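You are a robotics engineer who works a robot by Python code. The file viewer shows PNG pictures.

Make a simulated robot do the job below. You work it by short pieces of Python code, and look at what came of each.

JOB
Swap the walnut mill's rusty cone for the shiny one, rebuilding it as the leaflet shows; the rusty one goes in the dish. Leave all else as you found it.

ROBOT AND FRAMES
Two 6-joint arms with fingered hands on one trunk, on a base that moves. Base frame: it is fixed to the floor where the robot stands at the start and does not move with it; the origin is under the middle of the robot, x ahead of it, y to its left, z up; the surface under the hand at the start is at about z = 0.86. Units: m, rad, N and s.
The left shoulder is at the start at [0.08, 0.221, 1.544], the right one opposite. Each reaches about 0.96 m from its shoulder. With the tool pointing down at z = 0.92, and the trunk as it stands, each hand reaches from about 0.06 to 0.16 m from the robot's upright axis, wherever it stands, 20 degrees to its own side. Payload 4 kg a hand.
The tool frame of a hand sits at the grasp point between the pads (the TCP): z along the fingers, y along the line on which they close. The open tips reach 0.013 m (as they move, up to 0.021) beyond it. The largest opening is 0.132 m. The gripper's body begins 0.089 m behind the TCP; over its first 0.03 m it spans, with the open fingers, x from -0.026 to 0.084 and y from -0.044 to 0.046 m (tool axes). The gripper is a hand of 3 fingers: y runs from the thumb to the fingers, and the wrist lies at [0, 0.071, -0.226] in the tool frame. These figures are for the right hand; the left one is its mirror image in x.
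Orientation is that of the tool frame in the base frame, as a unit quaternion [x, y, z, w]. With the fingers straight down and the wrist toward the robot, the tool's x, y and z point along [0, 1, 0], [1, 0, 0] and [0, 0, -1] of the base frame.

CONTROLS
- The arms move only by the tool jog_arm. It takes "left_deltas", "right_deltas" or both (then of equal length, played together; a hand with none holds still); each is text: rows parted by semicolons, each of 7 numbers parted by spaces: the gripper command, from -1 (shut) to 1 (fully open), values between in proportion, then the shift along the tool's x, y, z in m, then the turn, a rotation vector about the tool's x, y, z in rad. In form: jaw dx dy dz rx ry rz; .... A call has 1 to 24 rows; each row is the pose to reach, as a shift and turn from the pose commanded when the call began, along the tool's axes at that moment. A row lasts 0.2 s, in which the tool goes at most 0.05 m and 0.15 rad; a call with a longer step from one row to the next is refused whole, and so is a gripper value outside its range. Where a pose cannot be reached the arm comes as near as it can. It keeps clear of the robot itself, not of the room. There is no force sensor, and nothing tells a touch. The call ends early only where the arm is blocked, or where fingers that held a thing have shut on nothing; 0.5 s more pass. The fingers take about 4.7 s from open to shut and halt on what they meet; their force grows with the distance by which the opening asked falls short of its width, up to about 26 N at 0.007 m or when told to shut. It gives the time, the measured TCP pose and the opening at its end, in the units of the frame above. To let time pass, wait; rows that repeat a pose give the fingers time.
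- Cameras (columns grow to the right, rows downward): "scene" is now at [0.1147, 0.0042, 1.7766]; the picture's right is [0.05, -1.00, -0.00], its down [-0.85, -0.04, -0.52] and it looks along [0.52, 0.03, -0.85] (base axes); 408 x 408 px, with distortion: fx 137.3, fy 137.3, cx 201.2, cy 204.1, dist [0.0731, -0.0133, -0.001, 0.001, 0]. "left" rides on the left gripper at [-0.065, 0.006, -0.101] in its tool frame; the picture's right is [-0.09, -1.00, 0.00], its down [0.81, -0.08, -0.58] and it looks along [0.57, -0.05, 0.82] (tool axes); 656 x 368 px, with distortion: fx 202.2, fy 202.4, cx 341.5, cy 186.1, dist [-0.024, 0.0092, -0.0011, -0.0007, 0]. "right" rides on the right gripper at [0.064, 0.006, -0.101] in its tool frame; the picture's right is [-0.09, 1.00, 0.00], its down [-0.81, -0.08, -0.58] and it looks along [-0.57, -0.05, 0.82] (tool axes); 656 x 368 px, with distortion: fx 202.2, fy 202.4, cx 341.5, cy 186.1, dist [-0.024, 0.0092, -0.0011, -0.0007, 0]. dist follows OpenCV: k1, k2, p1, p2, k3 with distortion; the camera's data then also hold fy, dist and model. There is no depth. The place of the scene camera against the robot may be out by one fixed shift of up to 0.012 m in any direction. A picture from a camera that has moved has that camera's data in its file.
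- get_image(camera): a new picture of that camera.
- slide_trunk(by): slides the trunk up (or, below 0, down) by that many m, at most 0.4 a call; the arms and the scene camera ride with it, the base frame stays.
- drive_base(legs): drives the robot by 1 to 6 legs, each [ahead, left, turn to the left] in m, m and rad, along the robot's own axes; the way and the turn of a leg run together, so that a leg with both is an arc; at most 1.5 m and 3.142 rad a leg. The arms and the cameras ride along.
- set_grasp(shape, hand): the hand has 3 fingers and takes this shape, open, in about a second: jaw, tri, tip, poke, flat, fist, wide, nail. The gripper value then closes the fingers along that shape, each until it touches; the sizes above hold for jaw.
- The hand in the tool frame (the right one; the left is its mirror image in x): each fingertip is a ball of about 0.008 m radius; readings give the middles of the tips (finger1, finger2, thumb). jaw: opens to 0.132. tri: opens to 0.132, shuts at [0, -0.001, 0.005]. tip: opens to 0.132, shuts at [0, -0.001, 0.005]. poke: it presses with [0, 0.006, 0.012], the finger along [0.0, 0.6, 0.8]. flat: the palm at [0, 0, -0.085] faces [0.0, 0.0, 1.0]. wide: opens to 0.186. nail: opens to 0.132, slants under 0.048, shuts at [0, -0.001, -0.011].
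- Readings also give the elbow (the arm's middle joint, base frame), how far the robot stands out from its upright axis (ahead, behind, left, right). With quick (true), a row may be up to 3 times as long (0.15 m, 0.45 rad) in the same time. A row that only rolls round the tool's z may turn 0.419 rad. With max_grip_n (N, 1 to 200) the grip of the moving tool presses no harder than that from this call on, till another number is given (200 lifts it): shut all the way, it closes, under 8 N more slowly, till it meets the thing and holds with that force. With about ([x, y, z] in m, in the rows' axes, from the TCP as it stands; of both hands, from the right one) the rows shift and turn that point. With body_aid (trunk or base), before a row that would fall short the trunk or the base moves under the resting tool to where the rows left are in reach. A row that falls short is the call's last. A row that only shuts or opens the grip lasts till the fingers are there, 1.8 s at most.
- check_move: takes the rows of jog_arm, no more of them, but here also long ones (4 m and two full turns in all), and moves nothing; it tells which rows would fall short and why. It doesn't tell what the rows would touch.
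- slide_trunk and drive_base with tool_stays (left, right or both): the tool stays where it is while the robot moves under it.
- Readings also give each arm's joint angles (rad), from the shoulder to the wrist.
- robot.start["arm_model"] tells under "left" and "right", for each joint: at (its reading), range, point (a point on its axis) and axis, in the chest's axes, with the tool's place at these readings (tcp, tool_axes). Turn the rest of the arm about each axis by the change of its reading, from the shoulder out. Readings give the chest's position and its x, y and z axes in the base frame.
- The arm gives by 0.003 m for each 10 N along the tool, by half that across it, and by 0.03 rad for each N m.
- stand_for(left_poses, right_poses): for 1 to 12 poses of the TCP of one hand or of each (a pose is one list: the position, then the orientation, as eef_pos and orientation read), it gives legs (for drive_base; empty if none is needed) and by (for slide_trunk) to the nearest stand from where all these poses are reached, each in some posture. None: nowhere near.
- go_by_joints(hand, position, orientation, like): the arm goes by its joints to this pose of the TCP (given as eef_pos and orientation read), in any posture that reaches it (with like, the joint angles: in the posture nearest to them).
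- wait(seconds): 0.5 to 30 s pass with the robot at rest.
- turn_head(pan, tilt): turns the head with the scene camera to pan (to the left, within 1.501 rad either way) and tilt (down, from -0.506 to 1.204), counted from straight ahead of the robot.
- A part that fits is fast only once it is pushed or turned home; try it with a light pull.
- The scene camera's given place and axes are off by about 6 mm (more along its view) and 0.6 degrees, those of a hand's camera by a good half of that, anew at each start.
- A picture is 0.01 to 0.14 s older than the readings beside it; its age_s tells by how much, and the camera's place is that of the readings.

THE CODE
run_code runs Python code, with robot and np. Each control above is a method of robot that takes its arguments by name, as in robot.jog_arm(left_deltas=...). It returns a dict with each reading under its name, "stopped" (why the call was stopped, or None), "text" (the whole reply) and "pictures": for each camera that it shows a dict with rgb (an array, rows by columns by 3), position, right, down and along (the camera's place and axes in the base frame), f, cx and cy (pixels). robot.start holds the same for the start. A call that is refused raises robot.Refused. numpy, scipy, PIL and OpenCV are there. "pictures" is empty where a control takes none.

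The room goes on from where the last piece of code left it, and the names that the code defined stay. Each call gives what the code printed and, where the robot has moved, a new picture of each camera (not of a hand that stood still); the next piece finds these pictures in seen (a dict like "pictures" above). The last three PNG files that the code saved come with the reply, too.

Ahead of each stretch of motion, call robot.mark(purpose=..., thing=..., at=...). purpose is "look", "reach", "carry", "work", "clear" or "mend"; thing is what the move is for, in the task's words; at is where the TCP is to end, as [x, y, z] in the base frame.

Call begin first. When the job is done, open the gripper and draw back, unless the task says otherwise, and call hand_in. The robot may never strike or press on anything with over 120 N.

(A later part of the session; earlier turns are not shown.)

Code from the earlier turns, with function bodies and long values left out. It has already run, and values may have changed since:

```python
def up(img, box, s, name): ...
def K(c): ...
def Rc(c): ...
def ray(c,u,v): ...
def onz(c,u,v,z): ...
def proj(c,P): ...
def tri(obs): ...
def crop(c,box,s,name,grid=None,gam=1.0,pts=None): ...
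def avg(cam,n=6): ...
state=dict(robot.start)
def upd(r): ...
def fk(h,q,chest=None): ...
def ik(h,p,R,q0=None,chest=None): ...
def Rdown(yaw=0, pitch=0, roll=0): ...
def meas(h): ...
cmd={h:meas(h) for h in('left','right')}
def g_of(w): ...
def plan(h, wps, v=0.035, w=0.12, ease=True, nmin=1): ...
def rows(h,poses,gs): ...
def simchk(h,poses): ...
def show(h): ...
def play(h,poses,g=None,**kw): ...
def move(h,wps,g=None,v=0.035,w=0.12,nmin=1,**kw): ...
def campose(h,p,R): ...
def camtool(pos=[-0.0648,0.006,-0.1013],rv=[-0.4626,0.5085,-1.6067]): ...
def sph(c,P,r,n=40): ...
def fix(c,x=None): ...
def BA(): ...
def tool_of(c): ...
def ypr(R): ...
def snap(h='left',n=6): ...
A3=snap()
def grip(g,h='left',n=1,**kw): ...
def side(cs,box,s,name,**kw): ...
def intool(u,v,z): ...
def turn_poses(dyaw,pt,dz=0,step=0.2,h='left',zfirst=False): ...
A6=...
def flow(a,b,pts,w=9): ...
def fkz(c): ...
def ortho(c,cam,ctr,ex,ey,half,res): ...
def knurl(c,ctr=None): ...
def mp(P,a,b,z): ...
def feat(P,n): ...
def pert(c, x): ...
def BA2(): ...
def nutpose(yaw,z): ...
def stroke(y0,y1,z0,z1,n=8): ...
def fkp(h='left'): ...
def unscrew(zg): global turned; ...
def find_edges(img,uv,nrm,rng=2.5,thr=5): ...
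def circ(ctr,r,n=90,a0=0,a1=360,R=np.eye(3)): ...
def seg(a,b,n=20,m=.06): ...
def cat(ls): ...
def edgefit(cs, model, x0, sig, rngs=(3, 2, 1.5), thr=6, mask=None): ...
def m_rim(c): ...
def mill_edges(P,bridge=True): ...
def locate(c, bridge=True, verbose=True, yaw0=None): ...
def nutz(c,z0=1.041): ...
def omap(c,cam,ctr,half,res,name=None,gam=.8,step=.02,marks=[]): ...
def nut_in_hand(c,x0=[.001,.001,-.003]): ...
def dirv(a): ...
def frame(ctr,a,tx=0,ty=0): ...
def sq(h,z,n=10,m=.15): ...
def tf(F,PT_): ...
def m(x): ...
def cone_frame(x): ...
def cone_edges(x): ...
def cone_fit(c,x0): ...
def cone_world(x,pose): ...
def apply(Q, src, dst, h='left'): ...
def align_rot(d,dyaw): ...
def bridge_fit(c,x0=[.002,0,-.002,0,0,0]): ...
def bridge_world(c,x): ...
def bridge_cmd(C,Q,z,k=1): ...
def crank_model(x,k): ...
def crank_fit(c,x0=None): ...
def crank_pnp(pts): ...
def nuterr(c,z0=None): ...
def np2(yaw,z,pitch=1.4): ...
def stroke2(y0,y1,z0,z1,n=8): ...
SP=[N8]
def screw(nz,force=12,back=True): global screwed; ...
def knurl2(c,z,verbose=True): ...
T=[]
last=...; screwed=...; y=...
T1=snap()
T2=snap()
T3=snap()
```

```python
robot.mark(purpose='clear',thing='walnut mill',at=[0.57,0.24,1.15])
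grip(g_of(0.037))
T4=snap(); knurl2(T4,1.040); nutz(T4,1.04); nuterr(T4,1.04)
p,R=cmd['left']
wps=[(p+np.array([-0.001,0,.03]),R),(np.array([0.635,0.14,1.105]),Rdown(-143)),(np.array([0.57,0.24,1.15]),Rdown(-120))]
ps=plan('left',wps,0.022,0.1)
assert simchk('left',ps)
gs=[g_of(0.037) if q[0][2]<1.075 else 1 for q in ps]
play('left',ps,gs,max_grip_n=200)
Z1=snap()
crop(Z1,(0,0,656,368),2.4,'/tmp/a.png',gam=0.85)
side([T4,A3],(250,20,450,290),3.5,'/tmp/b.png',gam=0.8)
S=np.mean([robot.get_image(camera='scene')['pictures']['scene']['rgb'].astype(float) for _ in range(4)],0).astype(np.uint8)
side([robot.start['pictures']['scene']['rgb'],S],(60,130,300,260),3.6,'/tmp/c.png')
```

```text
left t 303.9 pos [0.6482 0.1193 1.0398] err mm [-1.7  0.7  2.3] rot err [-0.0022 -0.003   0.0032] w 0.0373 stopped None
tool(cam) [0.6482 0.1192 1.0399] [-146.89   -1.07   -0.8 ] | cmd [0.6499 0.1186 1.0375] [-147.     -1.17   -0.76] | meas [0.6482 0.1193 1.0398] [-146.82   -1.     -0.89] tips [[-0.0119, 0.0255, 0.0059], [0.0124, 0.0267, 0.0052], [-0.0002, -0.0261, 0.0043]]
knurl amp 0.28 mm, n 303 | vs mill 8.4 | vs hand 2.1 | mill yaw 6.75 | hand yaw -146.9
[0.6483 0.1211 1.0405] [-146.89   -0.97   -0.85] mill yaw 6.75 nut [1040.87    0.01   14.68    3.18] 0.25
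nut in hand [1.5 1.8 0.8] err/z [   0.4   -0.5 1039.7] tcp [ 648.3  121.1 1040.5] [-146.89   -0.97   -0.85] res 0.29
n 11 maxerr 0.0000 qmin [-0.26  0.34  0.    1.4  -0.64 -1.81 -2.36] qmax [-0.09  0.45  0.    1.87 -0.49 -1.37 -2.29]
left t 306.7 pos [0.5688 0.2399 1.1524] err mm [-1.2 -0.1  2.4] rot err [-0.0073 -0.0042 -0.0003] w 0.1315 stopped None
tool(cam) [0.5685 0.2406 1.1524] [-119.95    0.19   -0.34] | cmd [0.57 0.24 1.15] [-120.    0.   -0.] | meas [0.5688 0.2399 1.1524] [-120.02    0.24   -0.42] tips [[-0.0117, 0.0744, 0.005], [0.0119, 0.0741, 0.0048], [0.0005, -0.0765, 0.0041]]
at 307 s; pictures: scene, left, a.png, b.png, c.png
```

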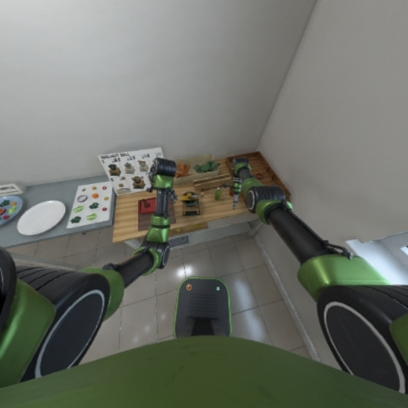

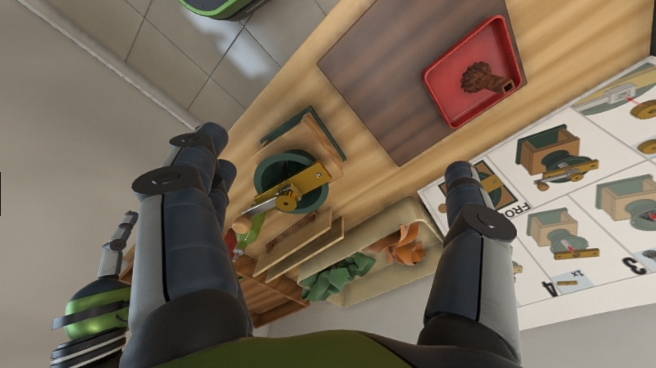

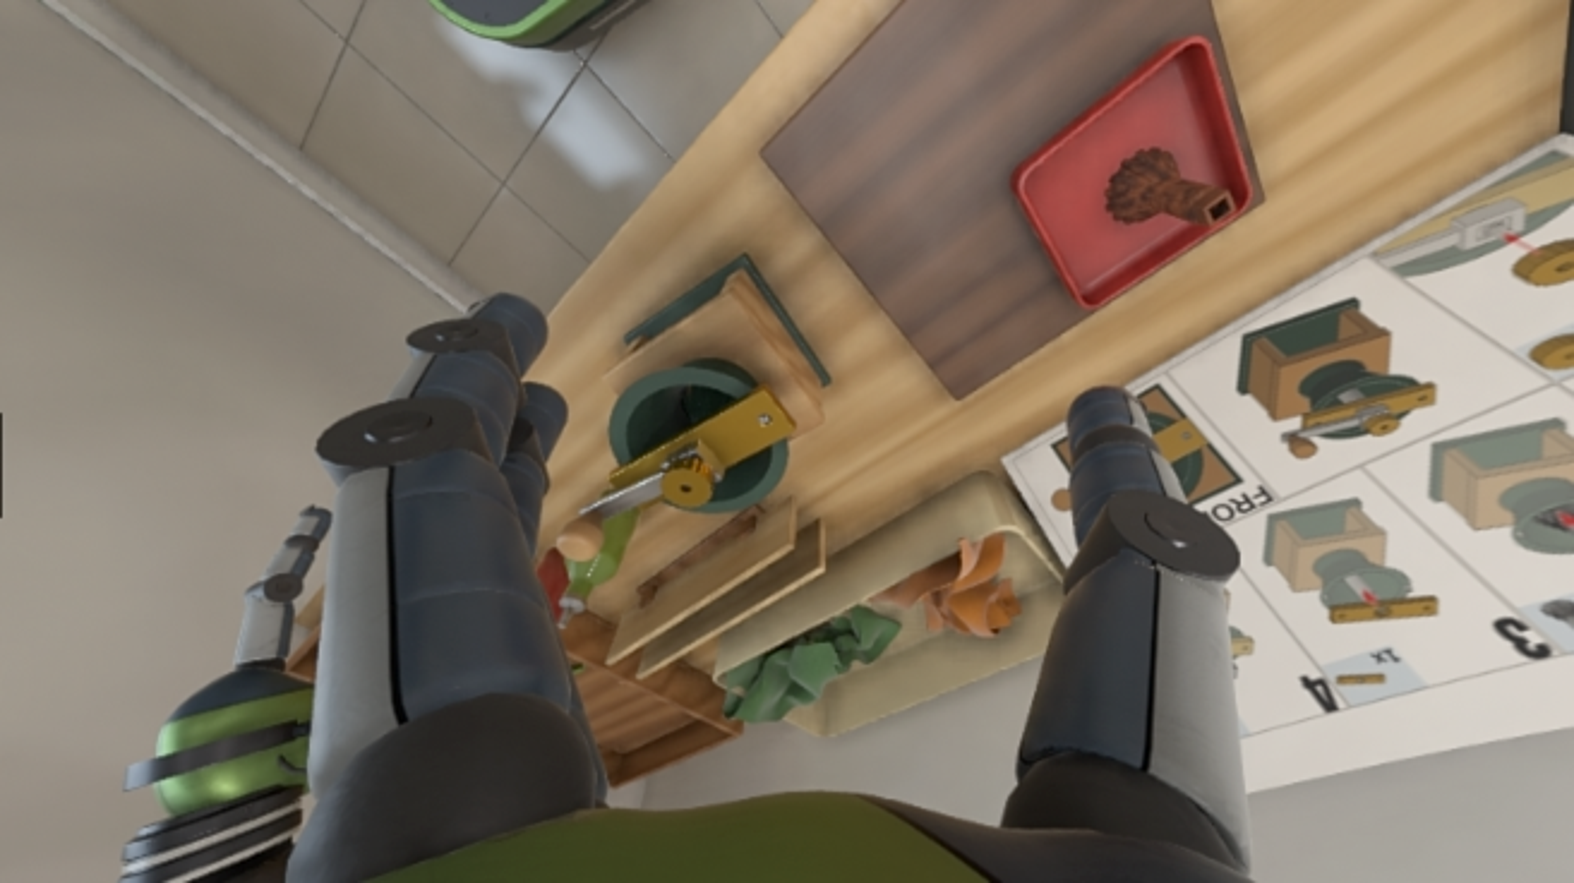

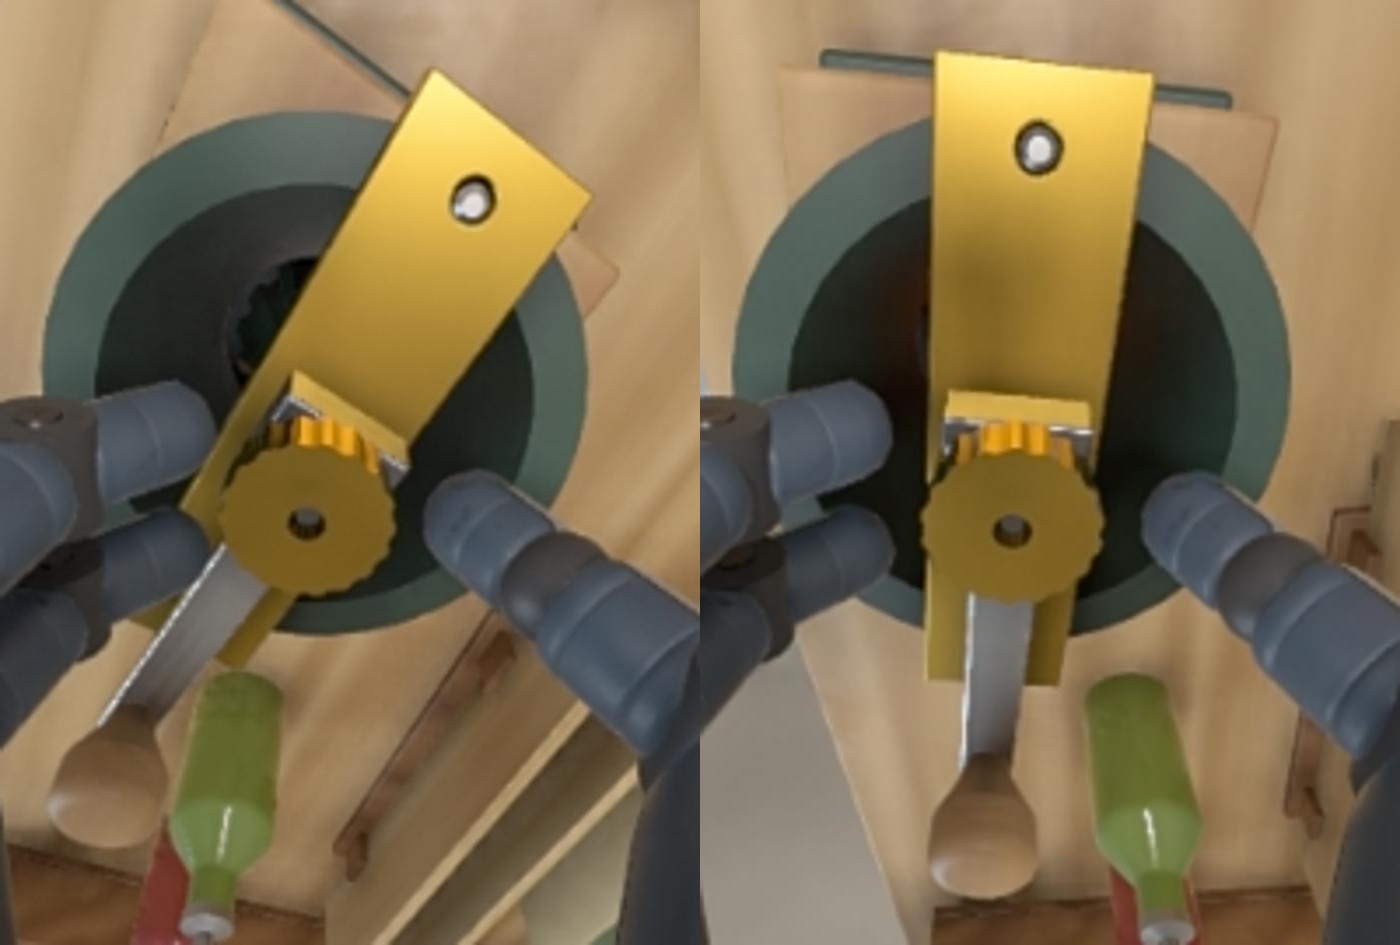

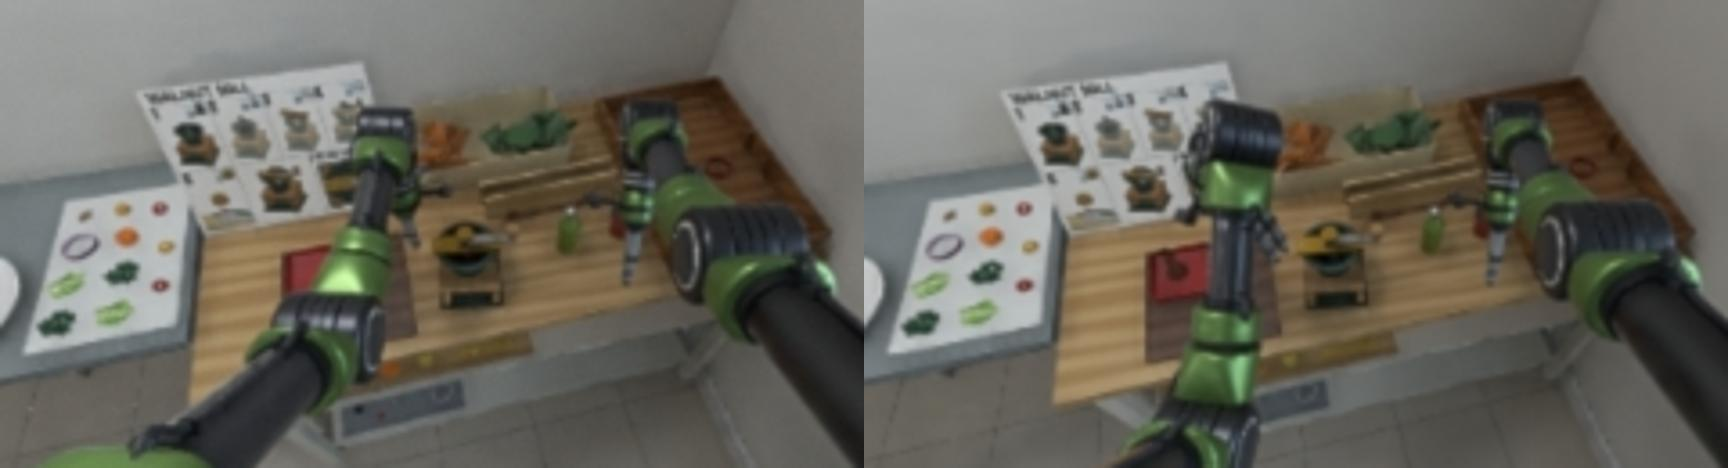

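Request:
hand_in()

```text
Handed in.
```

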